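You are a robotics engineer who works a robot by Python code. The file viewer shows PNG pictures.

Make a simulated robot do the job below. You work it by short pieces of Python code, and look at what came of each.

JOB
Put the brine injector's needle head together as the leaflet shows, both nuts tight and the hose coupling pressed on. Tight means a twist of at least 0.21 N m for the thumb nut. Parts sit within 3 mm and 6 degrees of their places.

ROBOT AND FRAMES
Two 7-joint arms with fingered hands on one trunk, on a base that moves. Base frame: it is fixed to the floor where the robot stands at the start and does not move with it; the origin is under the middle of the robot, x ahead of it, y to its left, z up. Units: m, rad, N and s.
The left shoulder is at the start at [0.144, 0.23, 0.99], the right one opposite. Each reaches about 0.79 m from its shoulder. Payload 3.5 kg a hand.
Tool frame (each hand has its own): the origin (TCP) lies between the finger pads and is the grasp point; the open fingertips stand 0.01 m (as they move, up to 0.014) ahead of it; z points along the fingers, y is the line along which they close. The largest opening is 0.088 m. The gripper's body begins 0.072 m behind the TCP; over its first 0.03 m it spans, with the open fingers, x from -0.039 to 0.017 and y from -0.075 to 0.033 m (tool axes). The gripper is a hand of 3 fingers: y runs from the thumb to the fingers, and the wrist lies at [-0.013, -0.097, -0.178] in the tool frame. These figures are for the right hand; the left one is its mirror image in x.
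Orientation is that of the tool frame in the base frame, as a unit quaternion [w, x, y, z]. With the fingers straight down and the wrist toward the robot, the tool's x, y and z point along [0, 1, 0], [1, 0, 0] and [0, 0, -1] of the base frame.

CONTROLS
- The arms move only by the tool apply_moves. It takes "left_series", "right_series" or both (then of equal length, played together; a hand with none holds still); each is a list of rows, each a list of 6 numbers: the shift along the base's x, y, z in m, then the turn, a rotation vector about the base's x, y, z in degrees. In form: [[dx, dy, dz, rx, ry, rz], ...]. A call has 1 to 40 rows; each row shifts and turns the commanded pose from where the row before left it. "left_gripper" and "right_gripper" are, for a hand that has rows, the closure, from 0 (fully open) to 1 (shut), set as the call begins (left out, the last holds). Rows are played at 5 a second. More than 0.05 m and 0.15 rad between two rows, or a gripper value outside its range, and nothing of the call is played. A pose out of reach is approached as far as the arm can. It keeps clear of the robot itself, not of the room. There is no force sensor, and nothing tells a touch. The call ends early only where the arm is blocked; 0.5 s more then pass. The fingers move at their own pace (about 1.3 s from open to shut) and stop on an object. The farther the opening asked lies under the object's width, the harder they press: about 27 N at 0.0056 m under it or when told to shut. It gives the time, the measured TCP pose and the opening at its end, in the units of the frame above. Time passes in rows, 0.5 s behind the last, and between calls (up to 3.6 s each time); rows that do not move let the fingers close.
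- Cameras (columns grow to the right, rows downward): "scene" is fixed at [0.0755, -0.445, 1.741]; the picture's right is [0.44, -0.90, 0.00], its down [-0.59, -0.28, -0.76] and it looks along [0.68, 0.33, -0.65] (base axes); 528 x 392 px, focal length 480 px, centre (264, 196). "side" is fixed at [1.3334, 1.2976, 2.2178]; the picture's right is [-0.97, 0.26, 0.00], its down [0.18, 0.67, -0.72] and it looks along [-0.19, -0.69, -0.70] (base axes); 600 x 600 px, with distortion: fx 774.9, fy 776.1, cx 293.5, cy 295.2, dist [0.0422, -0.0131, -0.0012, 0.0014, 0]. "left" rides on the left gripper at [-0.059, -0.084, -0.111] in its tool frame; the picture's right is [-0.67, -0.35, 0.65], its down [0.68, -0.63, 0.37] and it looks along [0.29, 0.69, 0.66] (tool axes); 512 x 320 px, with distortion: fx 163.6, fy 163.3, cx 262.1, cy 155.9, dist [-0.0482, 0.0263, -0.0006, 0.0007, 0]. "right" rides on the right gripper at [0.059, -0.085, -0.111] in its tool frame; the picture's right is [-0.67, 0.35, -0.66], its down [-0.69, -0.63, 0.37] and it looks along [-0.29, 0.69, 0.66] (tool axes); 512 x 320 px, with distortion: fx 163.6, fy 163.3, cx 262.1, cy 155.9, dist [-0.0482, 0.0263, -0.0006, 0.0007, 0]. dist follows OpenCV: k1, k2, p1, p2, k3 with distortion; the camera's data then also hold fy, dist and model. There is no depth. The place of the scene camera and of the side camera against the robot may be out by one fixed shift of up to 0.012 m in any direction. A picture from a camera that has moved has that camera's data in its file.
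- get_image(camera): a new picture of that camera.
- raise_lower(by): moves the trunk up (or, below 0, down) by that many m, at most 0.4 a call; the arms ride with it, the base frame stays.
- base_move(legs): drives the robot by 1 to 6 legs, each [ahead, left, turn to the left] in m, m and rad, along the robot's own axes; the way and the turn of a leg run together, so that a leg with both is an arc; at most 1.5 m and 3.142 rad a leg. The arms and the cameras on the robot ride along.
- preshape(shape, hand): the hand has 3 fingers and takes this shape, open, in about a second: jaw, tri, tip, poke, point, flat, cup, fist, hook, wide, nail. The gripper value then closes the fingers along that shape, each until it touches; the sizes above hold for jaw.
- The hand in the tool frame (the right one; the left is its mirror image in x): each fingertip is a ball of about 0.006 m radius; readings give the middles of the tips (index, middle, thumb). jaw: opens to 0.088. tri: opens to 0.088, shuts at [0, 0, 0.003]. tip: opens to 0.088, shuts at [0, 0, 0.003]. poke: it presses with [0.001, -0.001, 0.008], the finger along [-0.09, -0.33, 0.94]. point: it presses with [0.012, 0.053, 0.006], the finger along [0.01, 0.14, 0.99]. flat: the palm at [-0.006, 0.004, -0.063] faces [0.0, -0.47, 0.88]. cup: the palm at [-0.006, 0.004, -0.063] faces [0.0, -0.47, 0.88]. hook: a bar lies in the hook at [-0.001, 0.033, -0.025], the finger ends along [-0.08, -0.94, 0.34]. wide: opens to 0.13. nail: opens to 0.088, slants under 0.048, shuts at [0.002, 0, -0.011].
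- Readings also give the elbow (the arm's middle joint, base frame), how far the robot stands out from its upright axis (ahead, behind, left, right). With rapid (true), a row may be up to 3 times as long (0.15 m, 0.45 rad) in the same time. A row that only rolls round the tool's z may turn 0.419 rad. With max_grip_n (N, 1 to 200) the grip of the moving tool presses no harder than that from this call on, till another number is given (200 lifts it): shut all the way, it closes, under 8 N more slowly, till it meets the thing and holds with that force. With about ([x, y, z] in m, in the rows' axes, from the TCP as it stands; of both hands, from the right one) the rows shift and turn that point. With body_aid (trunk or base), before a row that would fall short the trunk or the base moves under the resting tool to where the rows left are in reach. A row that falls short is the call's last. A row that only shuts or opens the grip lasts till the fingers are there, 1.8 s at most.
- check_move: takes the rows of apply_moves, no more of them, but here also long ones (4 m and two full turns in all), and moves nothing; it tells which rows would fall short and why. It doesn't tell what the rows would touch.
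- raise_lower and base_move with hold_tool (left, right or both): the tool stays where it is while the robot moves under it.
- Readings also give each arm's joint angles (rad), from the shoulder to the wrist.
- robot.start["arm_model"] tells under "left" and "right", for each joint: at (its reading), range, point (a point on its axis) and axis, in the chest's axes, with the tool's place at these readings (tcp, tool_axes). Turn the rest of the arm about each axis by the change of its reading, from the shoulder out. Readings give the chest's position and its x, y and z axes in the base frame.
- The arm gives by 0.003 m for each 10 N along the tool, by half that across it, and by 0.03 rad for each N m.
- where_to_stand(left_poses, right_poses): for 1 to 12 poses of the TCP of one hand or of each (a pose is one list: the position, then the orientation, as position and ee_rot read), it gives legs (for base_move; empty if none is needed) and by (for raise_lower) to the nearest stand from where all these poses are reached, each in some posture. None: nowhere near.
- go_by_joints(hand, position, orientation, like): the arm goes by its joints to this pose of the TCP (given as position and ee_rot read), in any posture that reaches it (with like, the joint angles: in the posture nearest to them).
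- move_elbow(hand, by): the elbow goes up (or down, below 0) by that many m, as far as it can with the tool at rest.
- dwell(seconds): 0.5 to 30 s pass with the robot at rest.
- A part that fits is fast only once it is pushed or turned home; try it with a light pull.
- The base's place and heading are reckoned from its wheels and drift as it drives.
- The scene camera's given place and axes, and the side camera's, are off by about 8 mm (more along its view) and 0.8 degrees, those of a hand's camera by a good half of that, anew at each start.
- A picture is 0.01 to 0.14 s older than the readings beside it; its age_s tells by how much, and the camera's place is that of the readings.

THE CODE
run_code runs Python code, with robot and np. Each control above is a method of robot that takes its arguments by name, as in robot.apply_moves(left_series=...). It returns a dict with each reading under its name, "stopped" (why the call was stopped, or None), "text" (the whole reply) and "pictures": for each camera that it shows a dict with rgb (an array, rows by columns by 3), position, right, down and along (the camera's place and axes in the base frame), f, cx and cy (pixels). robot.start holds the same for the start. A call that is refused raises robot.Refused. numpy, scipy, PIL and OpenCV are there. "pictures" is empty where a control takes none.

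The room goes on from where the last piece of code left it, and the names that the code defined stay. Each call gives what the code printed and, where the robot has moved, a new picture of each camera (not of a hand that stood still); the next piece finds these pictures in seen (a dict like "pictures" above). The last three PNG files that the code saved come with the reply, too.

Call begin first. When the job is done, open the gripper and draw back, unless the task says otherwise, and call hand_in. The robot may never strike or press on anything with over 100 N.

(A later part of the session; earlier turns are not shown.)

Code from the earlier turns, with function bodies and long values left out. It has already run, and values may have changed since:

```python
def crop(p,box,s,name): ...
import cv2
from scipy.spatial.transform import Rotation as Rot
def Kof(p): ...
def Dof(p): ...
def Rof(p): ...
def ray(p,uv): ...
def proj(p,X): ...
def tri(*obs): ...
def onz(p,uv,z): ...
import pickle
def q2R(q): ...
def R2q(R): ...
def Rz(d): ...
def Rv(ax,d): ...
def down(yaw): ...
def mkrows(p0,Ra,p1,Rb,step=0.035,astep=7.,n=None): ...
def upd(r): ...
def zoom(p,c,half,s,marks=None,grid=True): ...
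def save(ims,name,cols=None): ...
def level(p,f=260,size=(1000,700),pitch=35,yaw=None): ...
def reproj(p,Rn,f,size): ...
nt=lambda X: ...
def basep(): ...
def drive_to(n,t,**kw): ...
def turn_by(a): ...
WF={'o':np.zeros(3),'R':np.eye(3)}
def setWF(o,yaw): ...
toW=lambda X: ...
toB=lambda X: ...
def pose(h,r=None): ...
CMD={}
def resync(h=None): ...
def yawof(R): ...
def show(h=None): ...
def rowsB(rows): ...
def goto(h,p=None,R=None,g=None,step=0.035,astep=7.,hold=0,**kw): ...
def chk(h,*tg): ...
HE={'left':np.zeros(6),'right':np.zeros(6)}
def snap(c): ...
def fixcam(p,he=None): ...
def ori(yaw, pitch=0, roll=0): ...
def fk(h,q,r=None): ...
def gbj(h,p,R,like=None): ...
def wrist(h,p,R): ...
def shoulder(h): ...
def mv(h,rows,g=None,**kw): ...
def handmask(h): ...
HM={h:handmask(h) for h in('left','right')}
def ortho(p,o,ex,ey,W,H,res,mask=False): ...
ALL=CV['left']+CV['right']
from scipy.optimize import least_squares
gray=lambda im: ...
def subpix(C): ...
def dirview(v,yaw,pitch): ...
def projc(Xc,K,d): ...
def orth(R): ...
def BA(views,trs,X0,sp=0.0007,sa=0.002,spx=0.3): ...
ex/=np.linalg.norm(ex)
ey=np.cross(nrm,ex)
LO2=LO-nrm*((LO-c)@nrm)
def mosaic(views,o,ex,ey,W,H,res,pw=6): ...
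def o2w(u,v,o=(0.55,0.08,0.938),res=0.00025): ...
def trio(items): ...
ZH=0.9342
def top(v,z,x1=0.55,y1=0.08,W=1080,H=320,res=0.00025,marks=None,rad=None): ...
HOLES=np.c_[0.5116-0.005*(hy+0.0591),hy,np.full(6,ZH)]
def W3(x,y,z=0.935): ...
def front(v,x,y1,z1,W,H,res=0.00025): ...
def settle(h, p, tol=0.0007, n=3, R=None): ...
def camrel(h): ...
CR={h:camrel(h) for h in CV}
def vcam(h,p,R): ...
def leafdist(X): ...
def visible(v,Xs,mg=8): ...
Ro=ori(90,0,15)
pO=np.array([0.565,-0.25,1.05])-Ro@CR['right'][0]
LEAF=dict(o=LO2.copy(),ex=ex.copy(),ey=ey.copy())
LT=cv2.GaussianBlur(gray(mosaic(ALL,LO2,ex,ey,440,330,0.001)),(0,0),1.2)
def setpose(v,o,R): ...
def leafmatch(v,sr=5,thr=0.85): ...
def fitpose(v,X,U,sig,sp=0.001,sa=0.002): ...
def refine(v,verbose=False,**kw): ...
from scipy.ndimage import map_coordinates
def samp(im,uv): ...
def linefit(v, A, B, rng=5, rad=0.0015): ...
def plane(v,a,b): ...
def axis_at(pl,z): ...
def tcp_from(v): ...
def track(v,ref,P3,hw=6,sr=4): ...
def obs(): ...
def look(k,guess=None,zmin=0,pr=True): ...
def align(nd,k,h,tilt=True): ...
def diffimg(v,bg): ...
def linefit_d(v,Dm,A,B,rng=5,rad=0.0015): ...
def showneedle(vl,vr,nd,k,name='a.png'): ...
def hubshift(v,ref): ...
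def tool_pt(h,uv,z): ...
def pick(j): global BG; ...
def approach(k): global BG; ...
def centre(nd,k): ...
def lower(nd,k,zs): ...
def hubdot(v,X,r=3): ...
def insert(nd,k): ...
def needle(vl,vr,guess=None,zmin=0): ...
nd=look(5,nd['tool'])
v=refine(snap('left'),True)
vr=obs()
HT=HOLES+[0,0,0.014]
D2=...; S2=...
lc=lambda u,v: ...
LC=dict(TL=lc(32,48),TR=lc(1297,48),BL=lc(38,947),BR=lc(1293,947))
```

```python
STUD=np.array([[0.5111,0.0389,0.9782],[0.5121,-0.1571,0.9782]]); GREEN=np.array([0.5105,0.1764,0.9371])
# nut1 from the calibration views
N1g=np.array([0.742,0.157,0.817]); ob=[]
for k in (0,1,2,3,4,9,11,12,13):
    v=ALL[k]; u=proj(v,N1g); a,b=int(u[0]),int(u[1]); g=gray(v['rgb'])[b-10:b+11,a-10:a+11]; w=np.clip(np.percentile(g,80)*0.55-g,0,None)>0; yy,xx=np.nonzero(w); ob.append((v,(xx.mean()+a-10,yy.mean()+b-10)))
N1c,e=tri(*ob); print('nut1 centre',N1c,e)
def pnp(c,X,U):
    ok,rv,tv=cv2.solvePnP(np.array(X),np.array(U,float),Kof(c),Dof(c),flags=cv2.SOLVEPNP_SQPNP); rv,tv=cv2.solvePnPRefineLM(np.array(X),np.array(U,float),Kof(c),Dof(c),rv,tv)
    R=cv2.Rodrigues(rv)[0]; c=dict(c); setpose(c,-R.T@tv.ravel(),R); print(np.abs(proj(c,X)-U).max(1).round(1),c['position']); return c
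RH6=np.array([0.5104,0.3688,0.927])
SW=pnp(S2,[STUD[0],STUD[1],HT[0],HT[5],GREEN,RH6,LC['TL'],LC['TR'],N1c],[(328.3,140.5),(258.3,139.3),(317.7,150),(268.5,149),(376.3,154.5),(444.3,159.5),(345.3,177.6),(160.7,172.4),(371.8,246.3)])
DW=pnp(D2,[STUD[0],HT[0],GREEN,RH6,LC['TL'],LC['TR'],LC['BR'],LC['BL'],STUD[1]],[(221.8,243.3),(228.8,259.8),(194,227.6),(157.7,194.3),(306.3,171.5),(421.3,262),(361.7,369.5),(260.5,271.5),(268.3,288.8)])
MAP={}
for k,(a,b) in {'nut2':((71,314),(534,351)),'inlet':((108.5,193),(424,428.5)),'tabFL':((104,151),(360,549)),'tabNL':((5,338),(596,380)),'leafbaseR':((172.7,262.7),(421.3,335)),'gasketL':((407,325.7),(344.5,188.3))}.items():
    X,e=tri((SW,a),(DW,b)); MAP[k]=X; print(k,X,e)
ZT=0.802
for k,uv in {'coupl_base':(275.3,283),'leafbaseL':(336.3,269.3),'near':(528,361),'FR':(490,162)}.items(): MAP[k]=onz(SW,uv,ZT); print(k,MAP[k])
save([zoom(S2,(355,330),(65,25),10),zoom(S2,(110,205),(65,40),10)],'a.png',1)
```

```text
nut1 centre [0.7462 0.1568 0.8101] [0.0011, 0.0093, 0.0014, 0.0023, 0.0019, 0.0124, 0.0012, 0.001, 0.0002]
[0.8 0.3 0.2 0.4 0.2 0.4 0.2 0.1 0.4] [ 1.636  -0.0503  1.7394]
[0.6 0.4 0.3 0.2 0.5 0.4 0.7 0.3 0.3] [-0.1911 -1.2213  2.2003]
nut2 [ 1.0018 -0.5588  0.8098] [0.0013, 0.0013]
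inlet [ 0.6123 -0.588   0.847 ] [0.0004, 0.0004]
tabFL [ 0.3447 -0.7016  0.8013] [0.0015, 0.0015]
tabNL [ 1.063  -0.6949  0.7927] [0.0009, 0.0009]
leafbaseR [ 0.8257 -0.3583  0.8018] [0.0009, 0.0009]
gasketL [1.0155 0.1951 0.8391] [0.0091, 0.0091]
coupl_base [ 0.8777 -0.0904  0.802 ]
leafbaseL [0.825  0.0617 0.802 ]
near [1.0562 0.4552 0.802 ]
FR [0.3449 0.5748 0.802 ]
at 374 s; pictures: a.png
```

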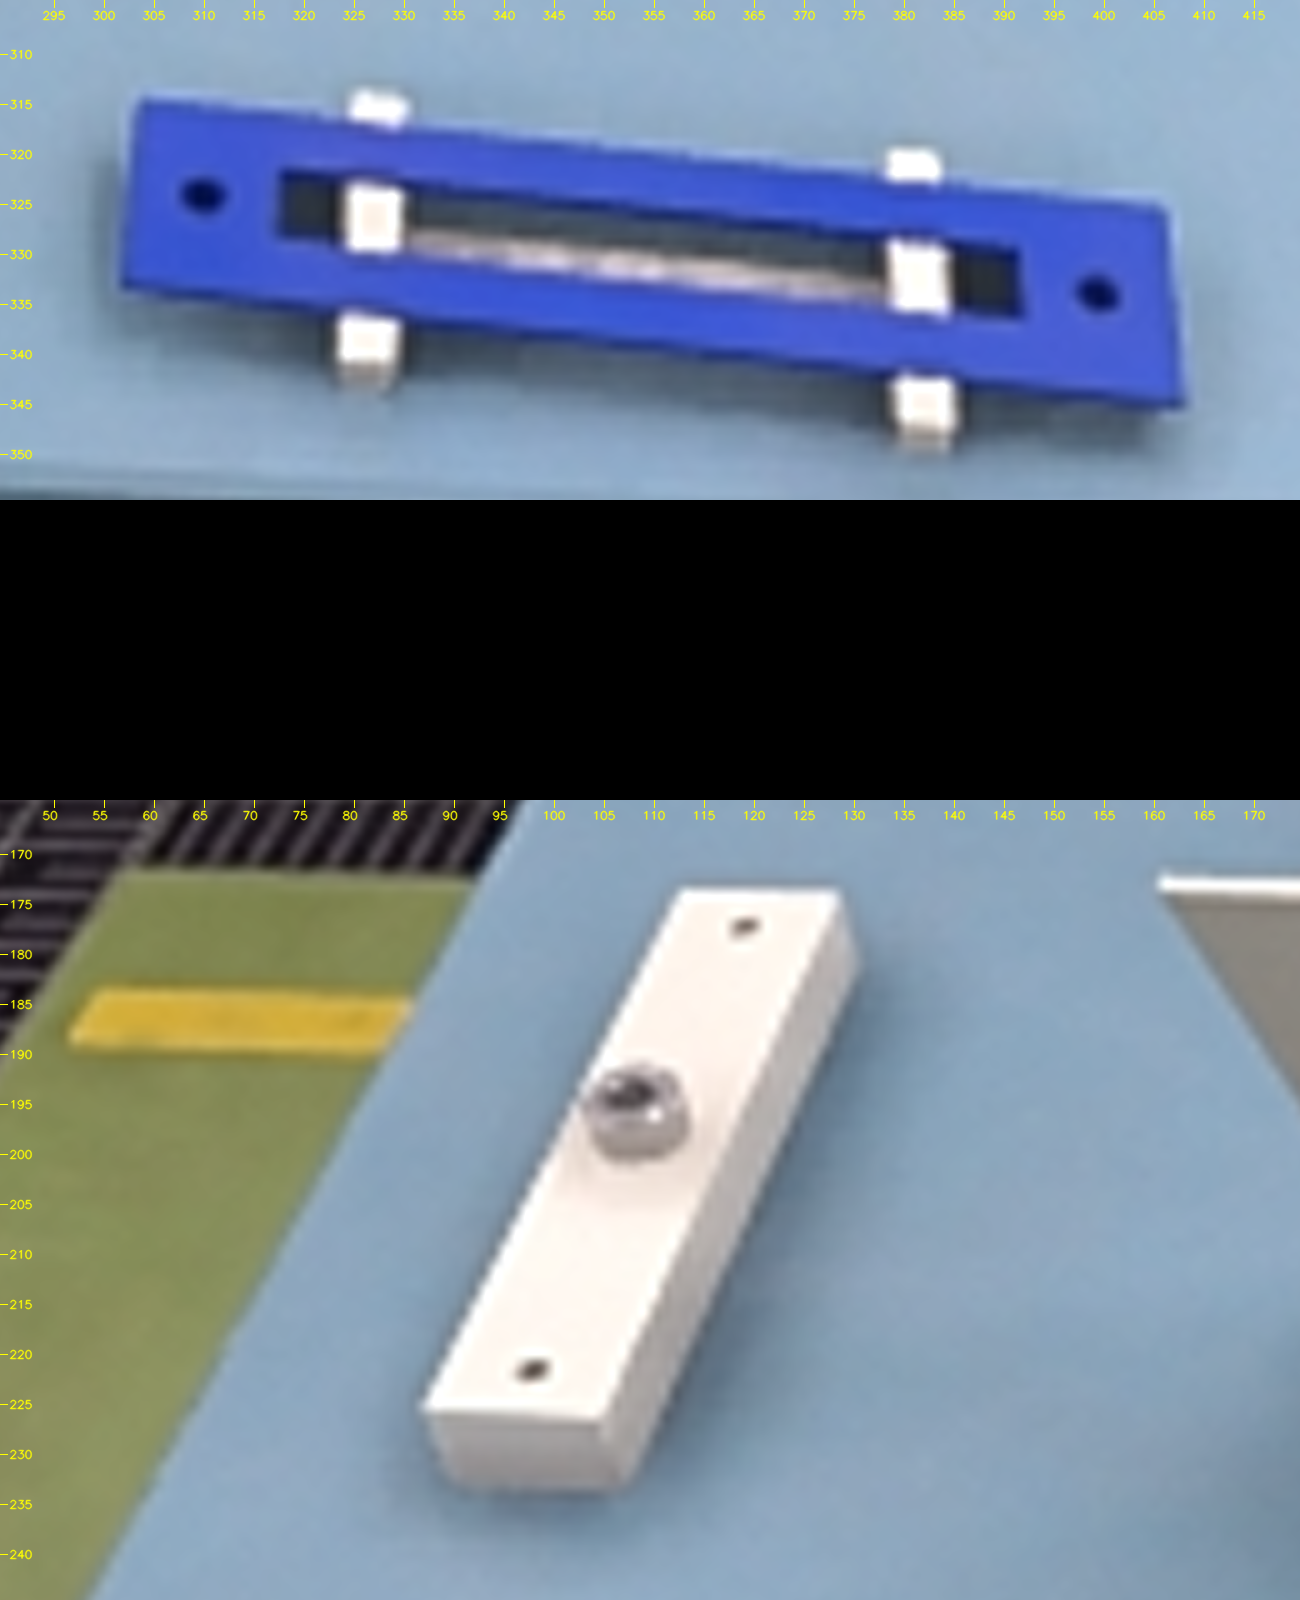

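```python
def wfyaw(): return np.degrees(np.arctan2(WF['R'][1,0],WF['R'][0,0]))
def baseW():
    b=basep(); p=toW([b[0],b[1],0]); return np.array([p[0],p[1],(np.degrees(b[2])-wfyaw()+180)%360-180])
def _leg(legs,**kw):
    b0=baseW(); r=upd(robot.base_move(legs=legs,**kw)); b1=baseW(); resync(); print('base',b1.round(3)); return r
def dmove(x,y):
    b=baseW(); d=Rz(-b[2])@np.array([x-b[0],y-b[1],0]); k=int(np.ceil(np.linalg.norm(d)/1.4))
    return _leg([[float(d[0]/k),float(d[1]/k),0.]]*k)
def dturn(a,sign=0):
    d=(a-baseW()[2]+180)%360-180
    if sign and abs(d)>90 and np.sign(d)!=sign: d+=360*sign
    k=int(np.ceil(abs(d)/100)); return _leg([[0,0,float(np.radians(d/k))]]*k)
pickle.dump(dict(HE=HE,CR=CR,LEAF=LEAF,LT=LT,HOLES=HOLES,STUD=STUD,MAP=MAP),open('state.pkl','wb'))
goto('left',[0.45,0.22,1.15],down(0)); goto('right',[0.45,-0.22,1.15],down(0))
dmove(-0.18,0); dmove(-0.18,-1.2); dturn(0); dmove(0.7,-1.2)
```

```text
base [-0.172 -0.     0.516]
base [-0.171 -1.235  2.406]
base [-0.173 -1.235 -0.229]
base [ 0.729 -1.196  0.745]
at 390 s; pictures: scene, right, left, side
```

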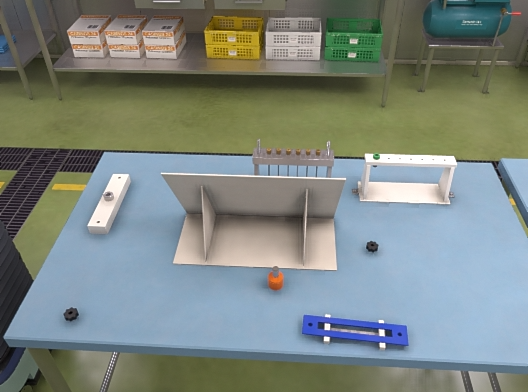

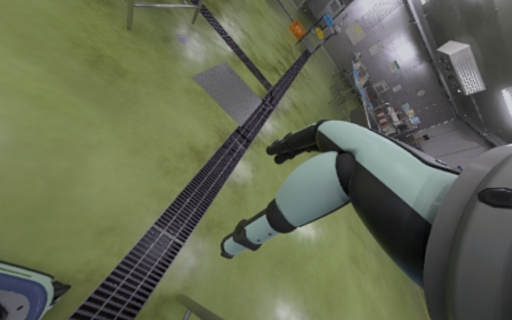

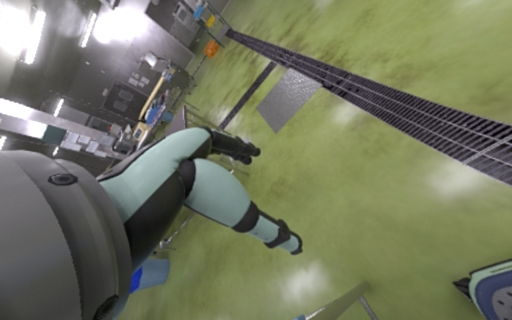

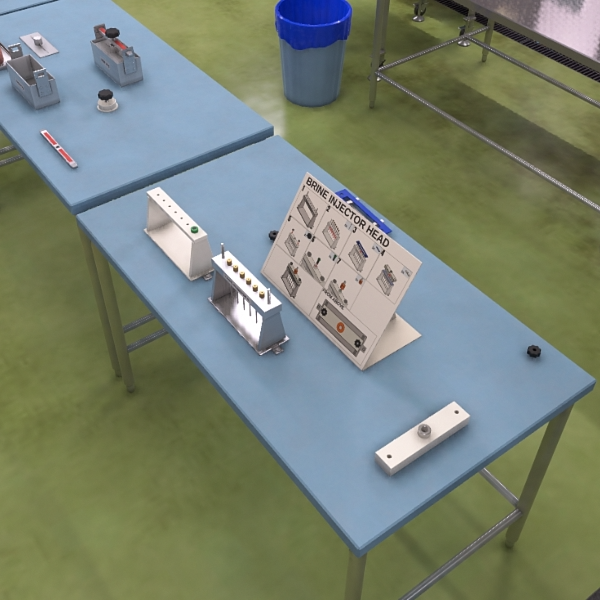

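```python
dmove(1.65,-1.2); dturn(90); dmove(1.65,-0.05); dturn(180)
L,Rr=snap('left'),snap('right'); show()
pp=np.array([MAP['leafbaseR'],MAP['leafbaseL'],LC['TL'],LC['TR'],MAP['nut2'],N1c,GREEN])
save([zoom(L,(256,160),(256,160),2.8,proj(L,pp)),zoom(Rr,(256,160),(256,160),2.8,proj(Rr,pp))],'a.png',1)
```

```text
base [ 1.658 -1.199  1.089]
base [ 1.655 -1.2   88.407]
base [ 1.662 -0.033 88.407]
base [  1.66   -0.037 179.794]
left p [ 1.2107 -0.2482  1.1512] err mm [0. 0. 0.] z [ 0.0034  0.0021 -1.    ] yaw 179.37 w 0.0871 q [ 2.65  1.53 -1.94  2.15  2.11 -1.48  1.53] elb [ 1.48 -0.49  1.31]
right p [1.2156 0.189  1.1512] err mm [0. 0. 0.] z [ 0.  0. -1.] yaw 179.31 w 0.0878 q [ 1.82  1.49 -0.92  2.15  2.2  -1.95  1.75] elb [1.43 0.45 1.24]
at 410 s; pictures: scene, right, left, side, a.png
```

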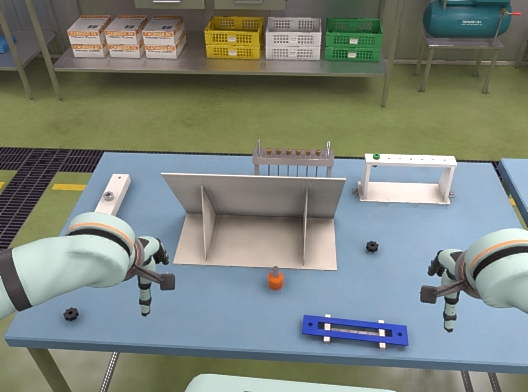

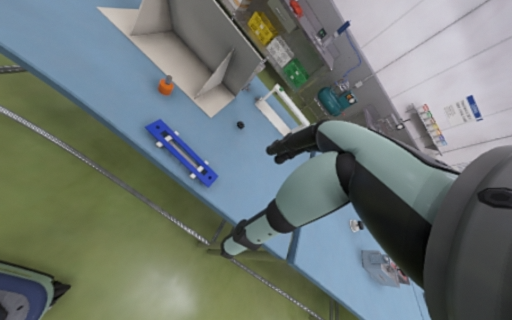

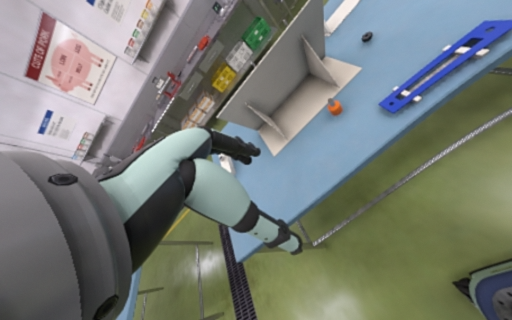

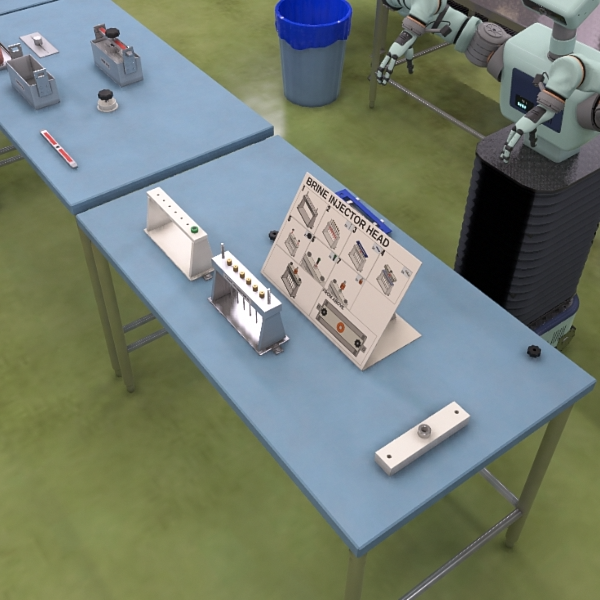

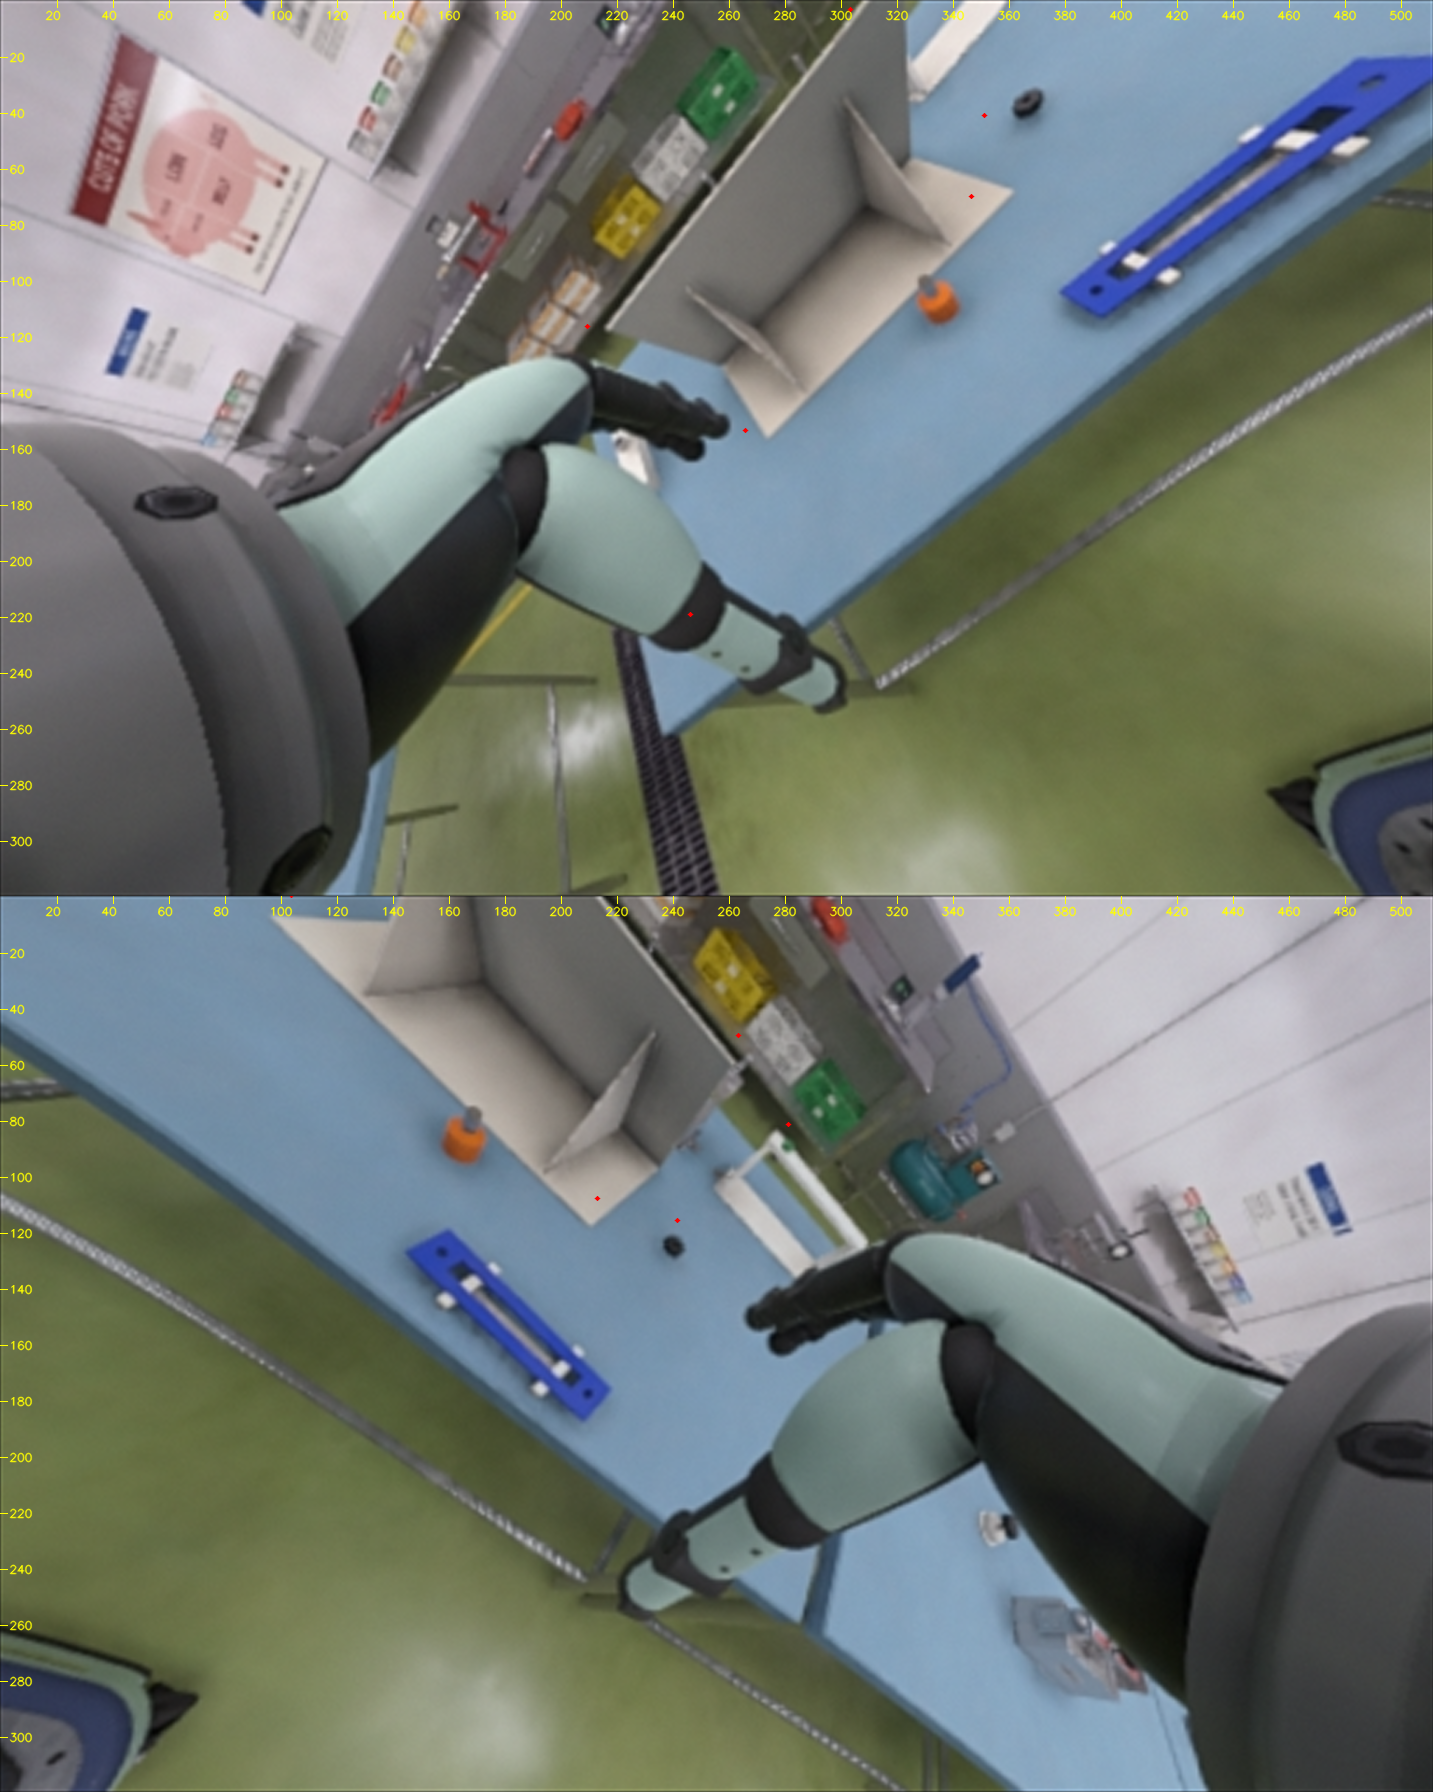

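```python
def applyT(x):
    # new work coords = Rz(a)@(old-c)+c+d
    a,d,c=x[2],np.array([x[0],x[1],0]),np.r_[baseW()[:2],0]; Rm=Rz(a); t=c+d-Rm@c
    WF['R']=WF['R']@Rm.T; WF['o']=WF['o']-WF['R']@t
    for h in CMD: CMD[h]=(Rm@CMD[h][0]+t,Rm@CMD[h][1])
    return Rm,t
def reloc(obs_,apply=True):
    c=np.r_[baseW()[:2],0]
    def f(x):
        Rm=Rz(x[2]); r=np.concatenate([proj(v,Rm.T@(np.array(X)-c-[x[0],x[1],0])+c)-np.array(u) for v,X,u in obs_]); return r
    s=least_squares(f,[0,0,0],x_scale=[0.01,0.01,1],loss='soft_l1',f_scale=0.7); print('reloc',s.x,'rms',np.sqrt(np.mean(f(s.x)**2)).round(2),'max',np.abs(f(s.x)).max().round(2))
    if apply:
        Rm,t=applyT(s.x)
        for v in {id(o[0]):o[0] for o in obs_}.values(): setpose(v,Rm@v['position']+t,Rof(v)@Rm.T)
    return s.x
reloc([(L,MAP['leafbaseR'],(273.3,155.5)),(L,MAP['leafbaseL'],(361.5,67.5)),(L,LC['TR'],(215.5,117)),(L,N1c,(366.5,36.5)),(Rr,MAP['leafbaseL'],(210.3,117.2)),(Rr,N1c,(240,124.7)),(Rr,MAP['leafbaseR'],(96,7))])
print(baseW())
for k,(a,b) in {'gh1':((390.5,103),(157.2,126.7)),'gh2':((490,28.3),(209.5,177.3)),'ctop':((329.5,100),(168.5,77))}.items(): print(k,*tri((L,a),(Rr,b)))
```

```text
reloc [-0.044  -0.0158  0.4341] rms 0.35 max 0.76
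[   1.6157   -0.0526 -179.7718]
gh1 [ 0.9994 -0.0068  0.8165] [0.0009, 0.0009]
gh2 [1.0148 0.1878 0.8187] [0.0007, 0.0007]
ctop [ 0.8803 -0.0911  0.8599] [0.0009, 0.0009]
at 410 s; pictures: none, as the robot has not moved
```

```python
dmove(1.46,-0.03)
GV=[]
for p,o in [([1.0,0.16,0.98],(180,0,0)),([1.0,0.09,0.89],(184,0,0)),([0.97,0.12,0.90],(215,0,0)),([0.94,0.03,0.93],(200,0,0)),([0.96,0.20,0.90],(175,0,0))]:
    R=ori(*o); t=chk('right',(p,R))
    if not t.startswith('every row'): print(p,t[:200]); continue
    goto('right',p,R,hold=2); GV.append(snap('right')); show('right')
save([top(v,0.817,x1=1.055,y1=0.225,H=380) for v in GV[1:]],'a.png',1)
```

```text
base [   1.457   -0.027 -179.657]
right p [1.0012 0.1608 0.9837] err mm [1.2 0.8 3.7] z [ 0.0005 -0.0044 -1.    ] yaw 179.90 w 0.0878 q [ 1.45  1.35 -1.06  2.36  1.61 -1.72  1.92] elb [1.2  0.45 1.16]
right p [1.0019 0.0899 0.8898] err mm [ 1.9 -0.1 -0.2] z [ 0.0021  0.0039 -1.    ] yaw -175.93 w 0.0878 q [ 1.34  1.03 -1.22  2.28  1.31 -1.78  2.07] elb [1.14 0.4  1.09]
right p [0.9723 0.1201 0.9002] err mm [2.3 0.1 0.2] z [ 0.0018 -0.0041 -1.    ] yaw -144.81 w 0.0878 q [ 1.23  1.23 -1.08  2.14  1.38 -1.15  1.02] elb [1.18 0.44 1.1 ]
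right p [0.9413 0.0281 0.9318] err mm [ 1.3 -1.9  1.8] z [-0.0014  0.0015 -1.    ] yaw -159.82 w 0.0878 q [ 1.48  0.89 -1.17  1.99  1.38 -1.53  1.57] elb [1.11 0.35 1.11]
right p [0.9619 0.2008 0.901 ] err mm [1.9 0.8 1. ] z [-0.0007 -0.0027 -1.    ] yaw 175.20 w 0.0878 q [ 1.25  1.33 -1.14  2.21  1.29 -1.52  1.83] elb [1.2  0.46 1.12]
at 420 s; pictures: scene, right, left, side, a.png
```

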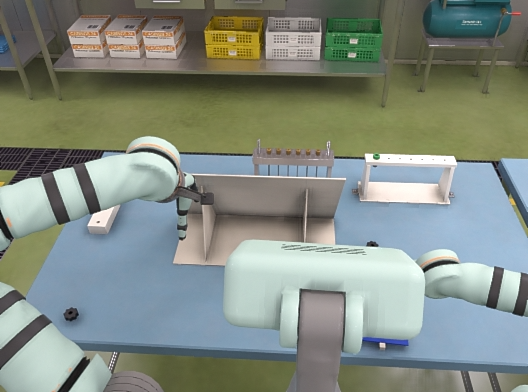

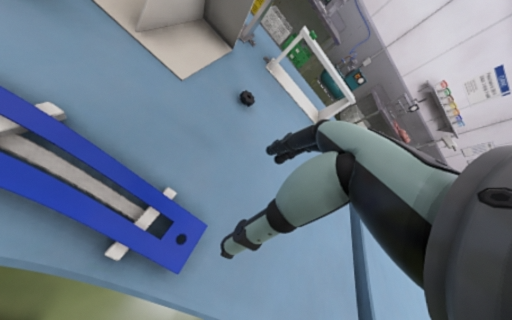

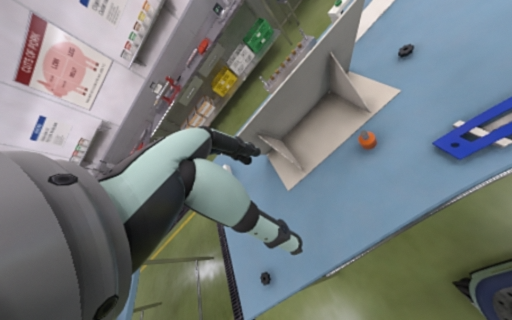

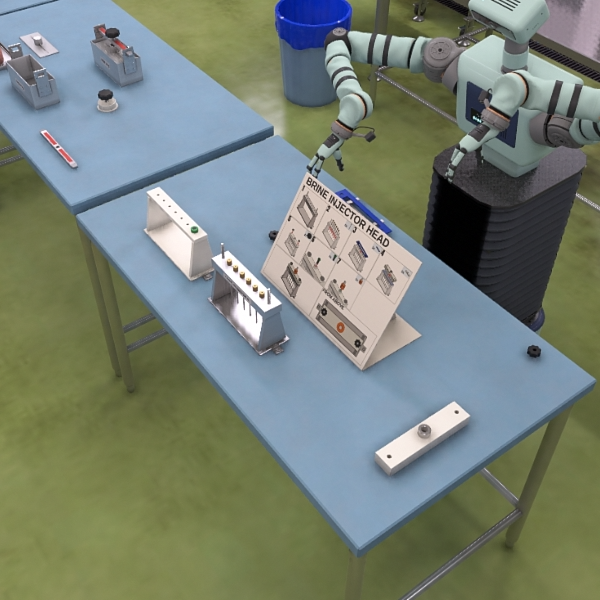

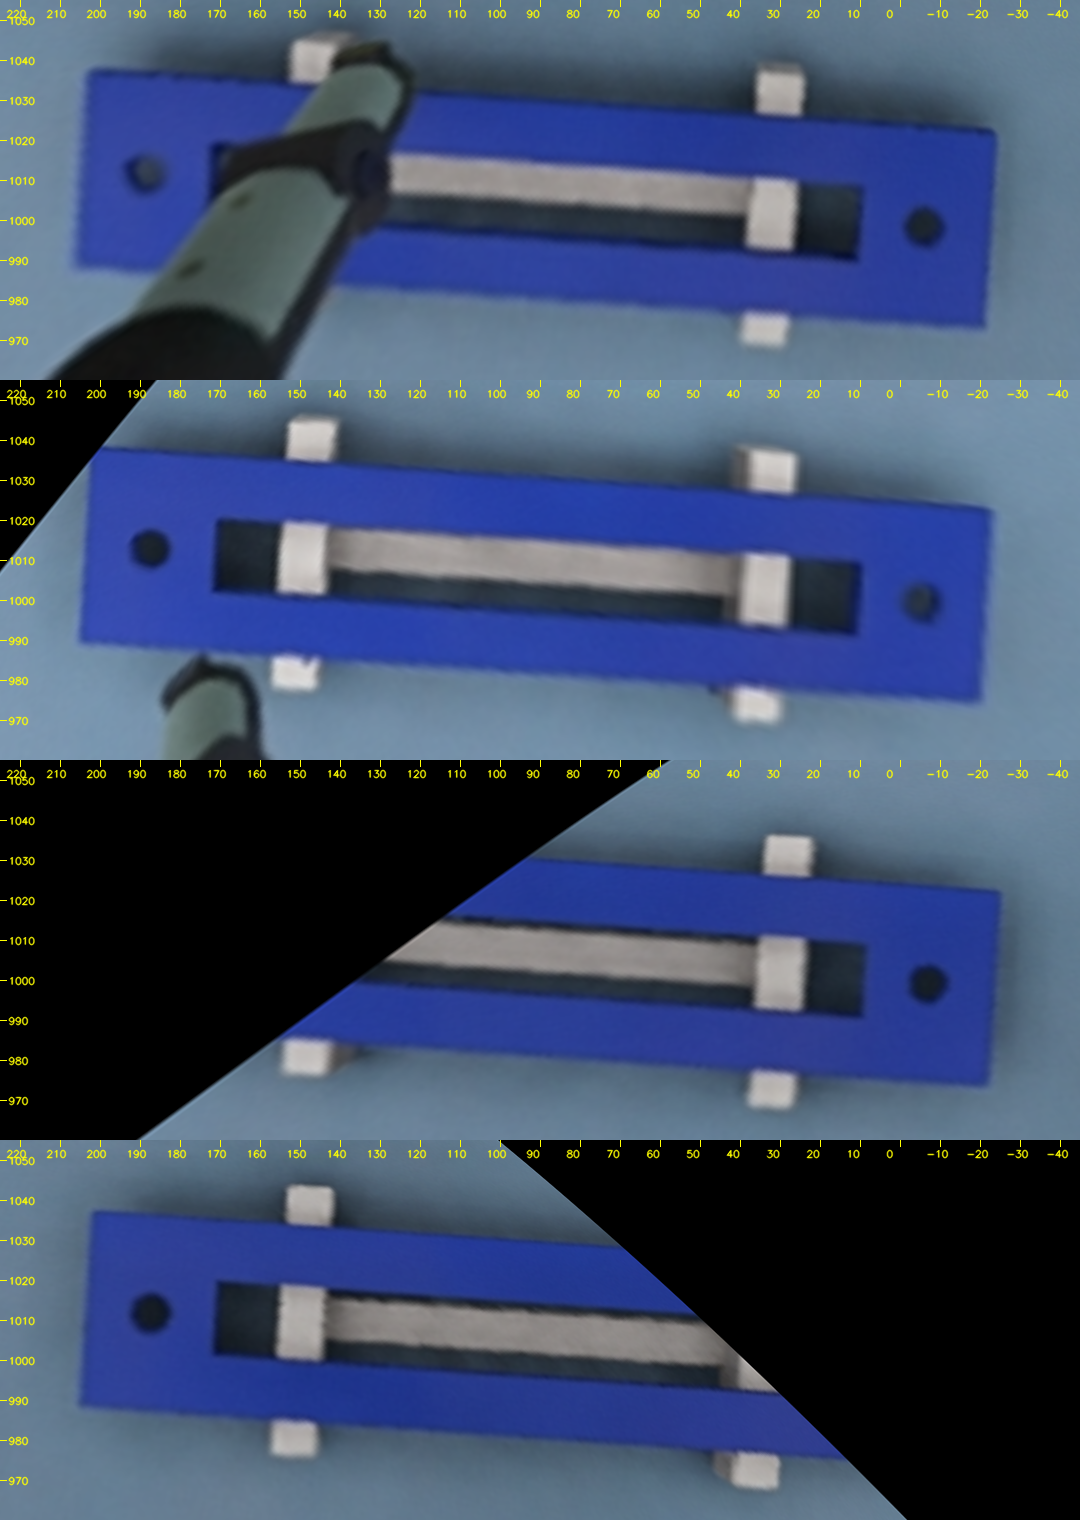

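```python
def W3(x,y,z=0.817): return np.array([x/1000,y/1000,z])
def tv(vs,items,z): return tri(*[(vs[k],proj(vs[k],W3(x,y,z))) for k,x,y in items])
A,e=tv(GV,[(1,1011.8,188.7),(2,1012.8,187.4),(4,1011.8,187.3)],0.817); print(A,e)
B,e=tv(GV,[(1,998.2,-6.1),(2,999.5,-5.2),(3,999,-7.1)],0.817); print(B,e,np.linalg.norm(A-B))
print(*tv(GV,[(1,1022.6,-24),(2,1023,-23.2),(3,1022.2,-25)],0.817)); print(*tv(GV,[(1,973.3,-21.5),(2,974.3,-20.6),(3,973.6,-22.2)],0.817)); print(*tv(GV,[(1,988,206.5),(2,989.5,205),(4,988.5,205)],0.817))
goto('right',[1.0,0.12,0.93],down(184))
CVs=[]
for p,o in [([0.98,-0.16,0.99],(180,0,0)),([0.94,-0.14,0.91],(170,0,0)),([0.95,-0.17,0.89],(135,0,0)),([0.96,-0.12,0.87],(150,0,20))]:
    R=ori(*o); t=chk('left',(p,R))
    if not t.startswith('every row'): print(p,t[:200]); continue
    goto('left',p,R,hold=2); CVs.append(snap('left')); show('left')
C0=np.array([0.88,-0.091,0.835])
save([zoom(v,proj(v,C0),40,6,proj(v,[[0.88,-0.091,0.86],[0.88,-0.091,0.80]])) for v in CVs],'a.png',2)
save(zoom(CVs[-1],(380,160),(132,160),3.5),'b.png')
```

```text
[1.0126 0.1869 0.8187] [0.0003, 0.0007, 0.0006]
[ 0.9983 -0.0067  0.8152] [0.0009, 0.0005, 0.0006] 0.19424530698375217
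[ 1.022  -0.0251  0.8145] [0.0004, 0.0003, 0.0002]
[ 0.9729 -0.0221  0.8153] [0.0006, 0.0005, 0.0003]
[0.9895 0.2043 0.8191] [0.0004, 0.0008, 0.0005]
left p [ 0.981  -0.1599  0.9948] err mm [1.  0.1 4.8] z [-0.0023 -0.0039 -1.    ] yaw 179.90 w 0.0871 q [ 2.31  1.13 -2.    2.23  1.53 -1.21  2.02] elb [ 1.17 -0.41  1.3 ]
left p [ 0.9408 -0.1397  0.9116] err mm [0.8 0.3 1.6] z [-0.0062 -0.001  -1.    ] yaw 169.79 w 0.0871 q [ 2.03  1.01 -1.97  2.06  1.22 -1.02  1.89] elb [ 1.13 -0.4   1.24]
left p [ 0.9516 -0.1701  0.8912] err mm [ 1.6 -0.1  1.2] z [-0.0047  0.0032 -1.    ] yaw 135.46 w 0.0871 q [ 2.    1.13 -2.12  1.98  1.3  -0.38  0.85] elb [ 1.15 -0.43  1.24]
left p [ 0.962  -0.1204  0.8721] err mm [ 2.  -0.4  2.1] z [-0.0021  0.3432 -0.9393] yaw 151.84 w 0.0871 q [ 1.53  1.19 -1.64  2.08  0.78 -0.52  1.55] elb [ 1.16 -0.47  1.14]
at 428 s; pictures: scene, right, left, side, a.png, b.png
```

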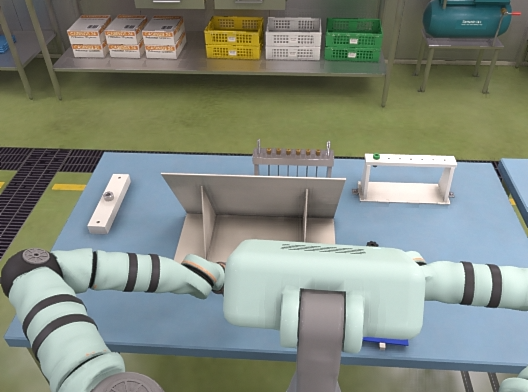

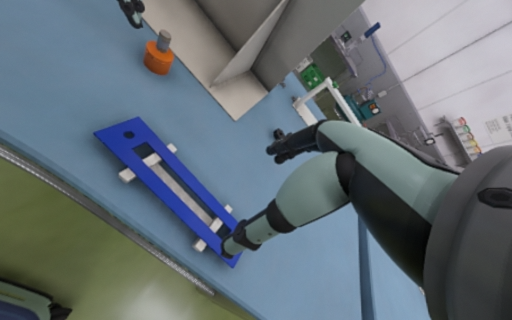

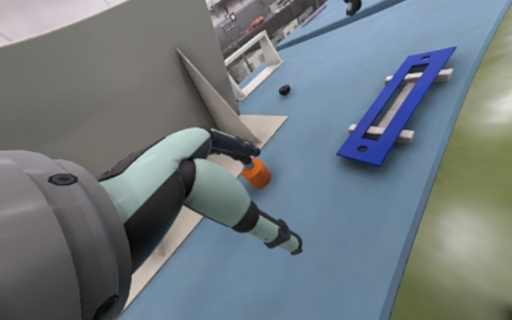

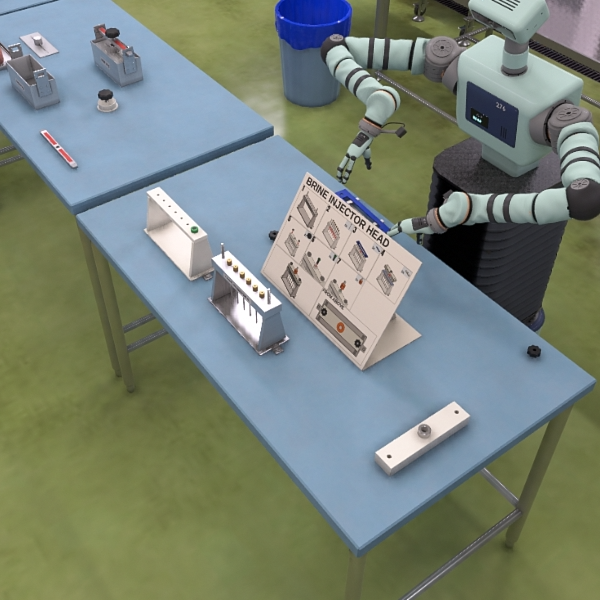

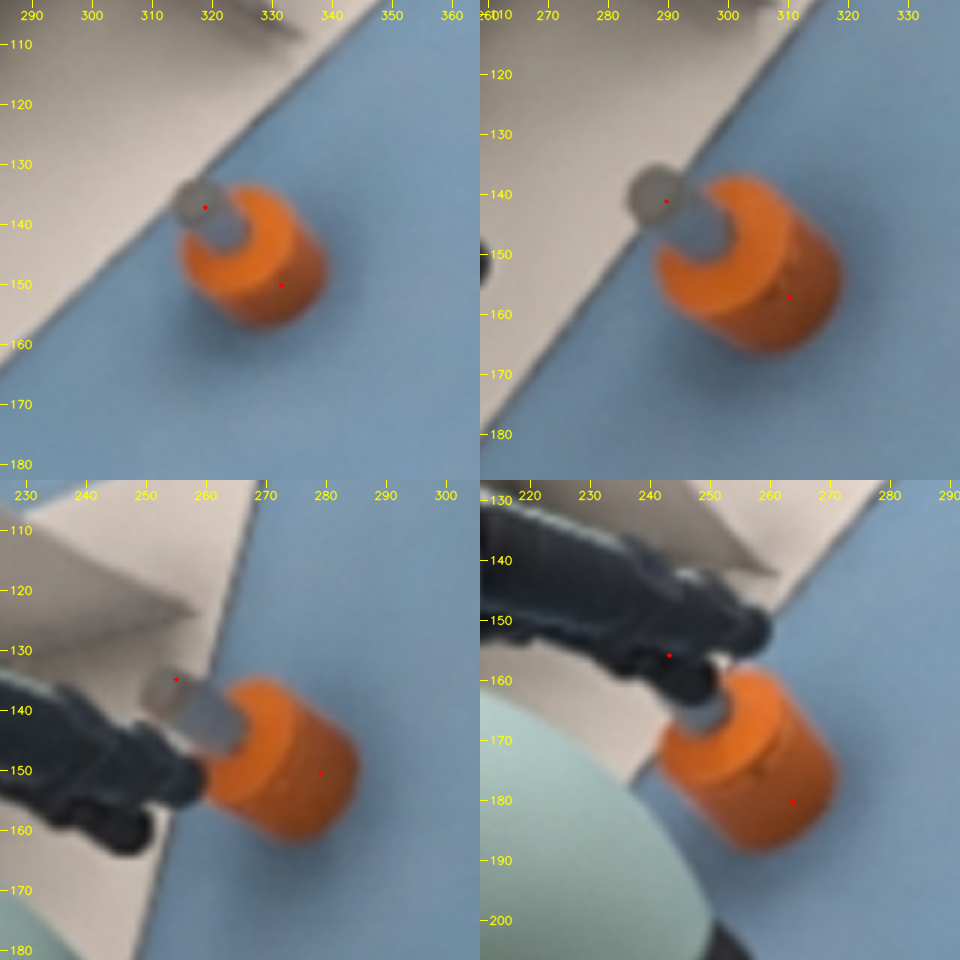

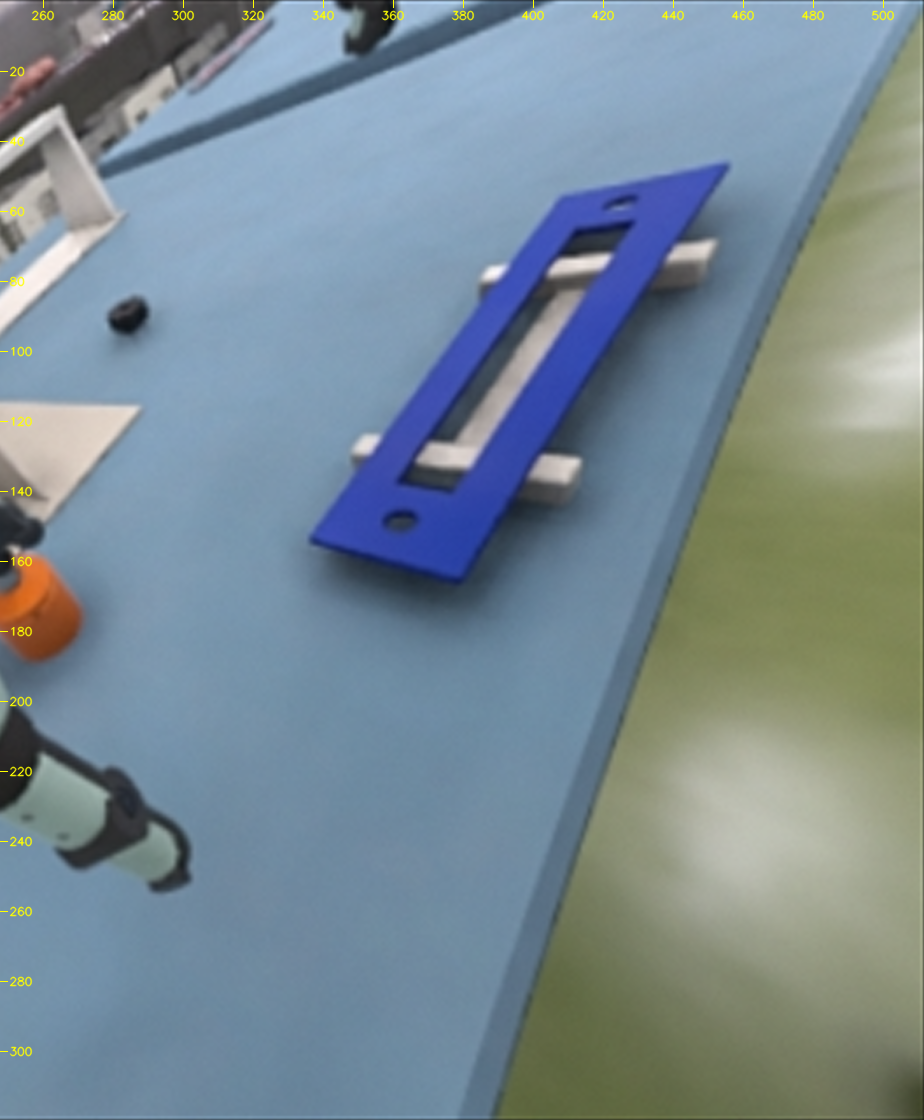

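```python
def rect_edges(L,W,n=(26,6),inward=False,mg=0.004):
    P=[];N=[];sg=-1 if inward else 1
    for s in(1,-1):
        for a in np.linspace(-L/2+mg,L/2-mg,n[0]): P.append([a,s*W/2,0]);N.append([0,s*sg,0])
        for b in np.linspace(-W/2+mg,W/2-mg,n[1]): P.append([s*L/2,b,0]);N.append([s*sg,0,0])
    return np.array(P),np.array(N,float)
def circ_edges(c,r,n=10,inward=True):
    a=np.arange(n)*2*np.pi/n; N=np.c_[np.cos(a),np.sin(a),0*a]; return np.array(c)+r*N,(-N if inward else N)
def gasket_model(d):
    L,W,sl,sw,hr,t=d; parts=[rect_edges(L,W,(28,8)),rect_edges(sl,sw,(18,3),True),circ_edges([0.098,0,0],hr),circ_edges([-0.098,0,0],hr)]
    return np.concatenate([p for p,_ in parts]),np.concatenate([n for _,n in parts]),t
def blue(v): I=v['rgb'].astype(np.float32); return I[...,2]-I[...,1]
def sil(v,model,o,R):
    P,N,t=model; X=o+P@R.T; Nw=N@R.T; vis=((v['position']-X)*Nw).sum(1)>0; up=(v['position']-o)@R[:,2]>0
    X=X-np.outer(vis==up,R[:,2]*t); Tw=np.cross(R[:,2],Nw); return X,Nw,Tw
def edges(v,model,o,R,F,sr,lo,hi,mask=None):
    X,Nw,Tw=sil(v,model,o,R); ok=((X-v['position'])@v['along'])>0.03; Xs=np.where(ok[:,None],X,v['position']+v['along'])
    u=proj(v,Xs); t=proj(v,Xs+Tw*0.001)-u; t/=np.linalg.norm(t,axis=1)[:,None]+1e-9; n=np.c_[-t[:,1],t[:,0]]; n*=np.sign(((proj(v,Xs+Nw*0.001)-u)*n).sum(1))[:,None]
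    ok&=(u[:,0]>4)&(u[:,0]<507)&(u[:,1]>4)&(u[:,1]<315); s=np.arange(-sr-2,sr+2.01,0.25); out=[]
    for i in np.nonzero(ok)[0]:
        if mask is not None and mask[int(u[i,1]),int(u[i,0])]==0: continue
        pr=map_coordinates(F,[u[i,1]+s*n[i,1],u[i,0]+s*n[i,0]],order=1,mode='nearest'); g=pr[:-12]-pr[12:]; j=int(np.argmax(g*(1-0.3*(np.abs(s[6:-6])/(sr+0.5))**2)))
        a,b=pr[j],pr[j+12]
        if a<hi or b>lo or j in(0,len(g)-1): continue
        m=(a+b)/2; k=j+np.nonzero(pr[j:j+13]<m)[0][0]; d=s[k-1]+0.25*(pr[k-1]-m)/(pr[k-1]-pr[k]); out.append((i,u[i]+d*n[i],n[i]))
    return out
def fitmodel(views,modelf,dims,o,R,Ff,lo,hi,free=(),srs=(6,3,2),masks=None,sp=0.0005,prior=None,verbose=True):
    dims=np.array(dims,float); Fs=[Ff(v) for v in views]; nv=len(views); dv=np.zeros((nv,3)); o0,R00=o.copy(),R.copy()
    for sr in srs:
        vs=[dict(v,position=v['position']+dv[k]) for k,v in enumerate(views)]
        E=[edges(v,modelf(dims),o,R,F,sr,lo,hi,None if masks is None else masks[k]) for k,(v,F) in enumerate(zip(vs,Fs))]
        E=[(np.array([e[0] for e in x],int),np.array([e[1] for e in x]),np.array([e[2] for e in x])) for x in E]
        def unp(x):
            d=dims.copy(); d[list(free)]+=x[6+3*nv:]; return o+x[:3],Rot.from_rotvec(x[3:6]).as_matrix()@R,dv+x[6:6+3*nv].reshape(nv,3),d
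        def f(x,raw=False):
            o2,R2,dv2,d=unp(x); m=modelf(d); r=[]
            for k,v in enumerate(views):
                if len(E[k][0])==0: continue
                X=sil(v,m,o2,R2)[0][E[k][0]]; r.append(((projc((X-v['position']-dv2[k])@Rof(v).T,Kof(v),Dof(v))-E[k][1])*E[k][2]).sum(1))
            r=np.concatenate(r)
            if raw: return r
            r=r/0.3; ex_=[] if prior is None else prior(o2,R2)
            return np.r_[np.sign(r)*np.sqrt(4*np.log1p(r*r/4))*0.6,dv2.ravel()/sp,ex_]
        s=least_squares(f,np.zeros(6+3*nv+len(free)),x_scale=1e-3,max_nfev=40); rr=f(s.x,True); o,R,dv,dims=unp(s.x)
    if verbose: print('n',[len(e[0]) for e in E],'res %.2f'%(1.48*np.median(np.abs(rr))),'o',o,'ypr',Rot.from_matrix(R).as_euler('ZYX',degrees=True).round(2),'dims',dims*1000 if free else '')
    return o,R,dims,E,dv
GD=[0.228,0.05,0.162,0.018,0.005,0.003]; gR=Rz(np.degrees(np.arctan2(A[1]-B[1],A[0]-B[0]))); go=np.r_[((A+B)/2)[:2],0.816]
vs=GV+CVs; go,gR,GD,E,dv=fitmodel(vs,gasket_model,GD,go,gR,blue,60,70,free=(0,1,2,3,4,5),masks=[HM[v['cam']] for v in vs],sp=0.0008); print(dv*1000)
Ct,e=tri((CVs[0],(318,136.8)),(CVs[1],(288.3,140.2)),(CVs[2],(253.7,137))); print('coupling top',Ct,e)
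Cb,e=tri((CVs[0],(324.5,142.5)),(CVs[1],(299,148.7)),(CVs[2],(265,145.5))); print('orange top centre',Cb,e)
def ring(c,r,z,n=24): a=np.arange(n)*2*np.pi/n; return np.c_[c[0]+r*np.cos(a),c[1]+r*np.sin(a),np.full(n,z)]
save([zoom(v,proj(v,C0),30,8,proj(v,np.r_[ring(Ct,0.017,0.836),ring(Ct,0.017,0.801),ring(Ct,0.007,Ct[2],12)])) for v in CVs],'a.png',2)
```

```text
n [134, 107, 130, 81, 87, 54, 45, 92, 126] res 0.09 o [1.0037 0.0905 0.8145] ypr [86.01 -0.3  -0.01] dims [230.1082  49.9476 163.2698  18.5081   4.4105   0.3849]
[[-0.2522 -0.1707  1.0421]
 [-0.6793 -0.8152 -0.8513]
 [-1.3755  0.2493  0.6171]
 [-1.4776 -0.1513  0.628 ]
 [-0.9374  0.5168  0.4789]
 [ 1.0935 -0.2494 -0.2982]
 [ 0.5309 -0.3383 -0.6963]
 [ 1.1395  1.4754  0.477 ]
 [ 1.9588 -0.5167 -1.3972]]
coupling top [ 0.8737 -0.0914  0.8556] [0.0009, 0.0007, 0.0006]
orange top centre [ 0.8703 -0.091   0.8235] [0.0012, 0.0006, 0.0016]
at 428 s; pictures: a.png
```

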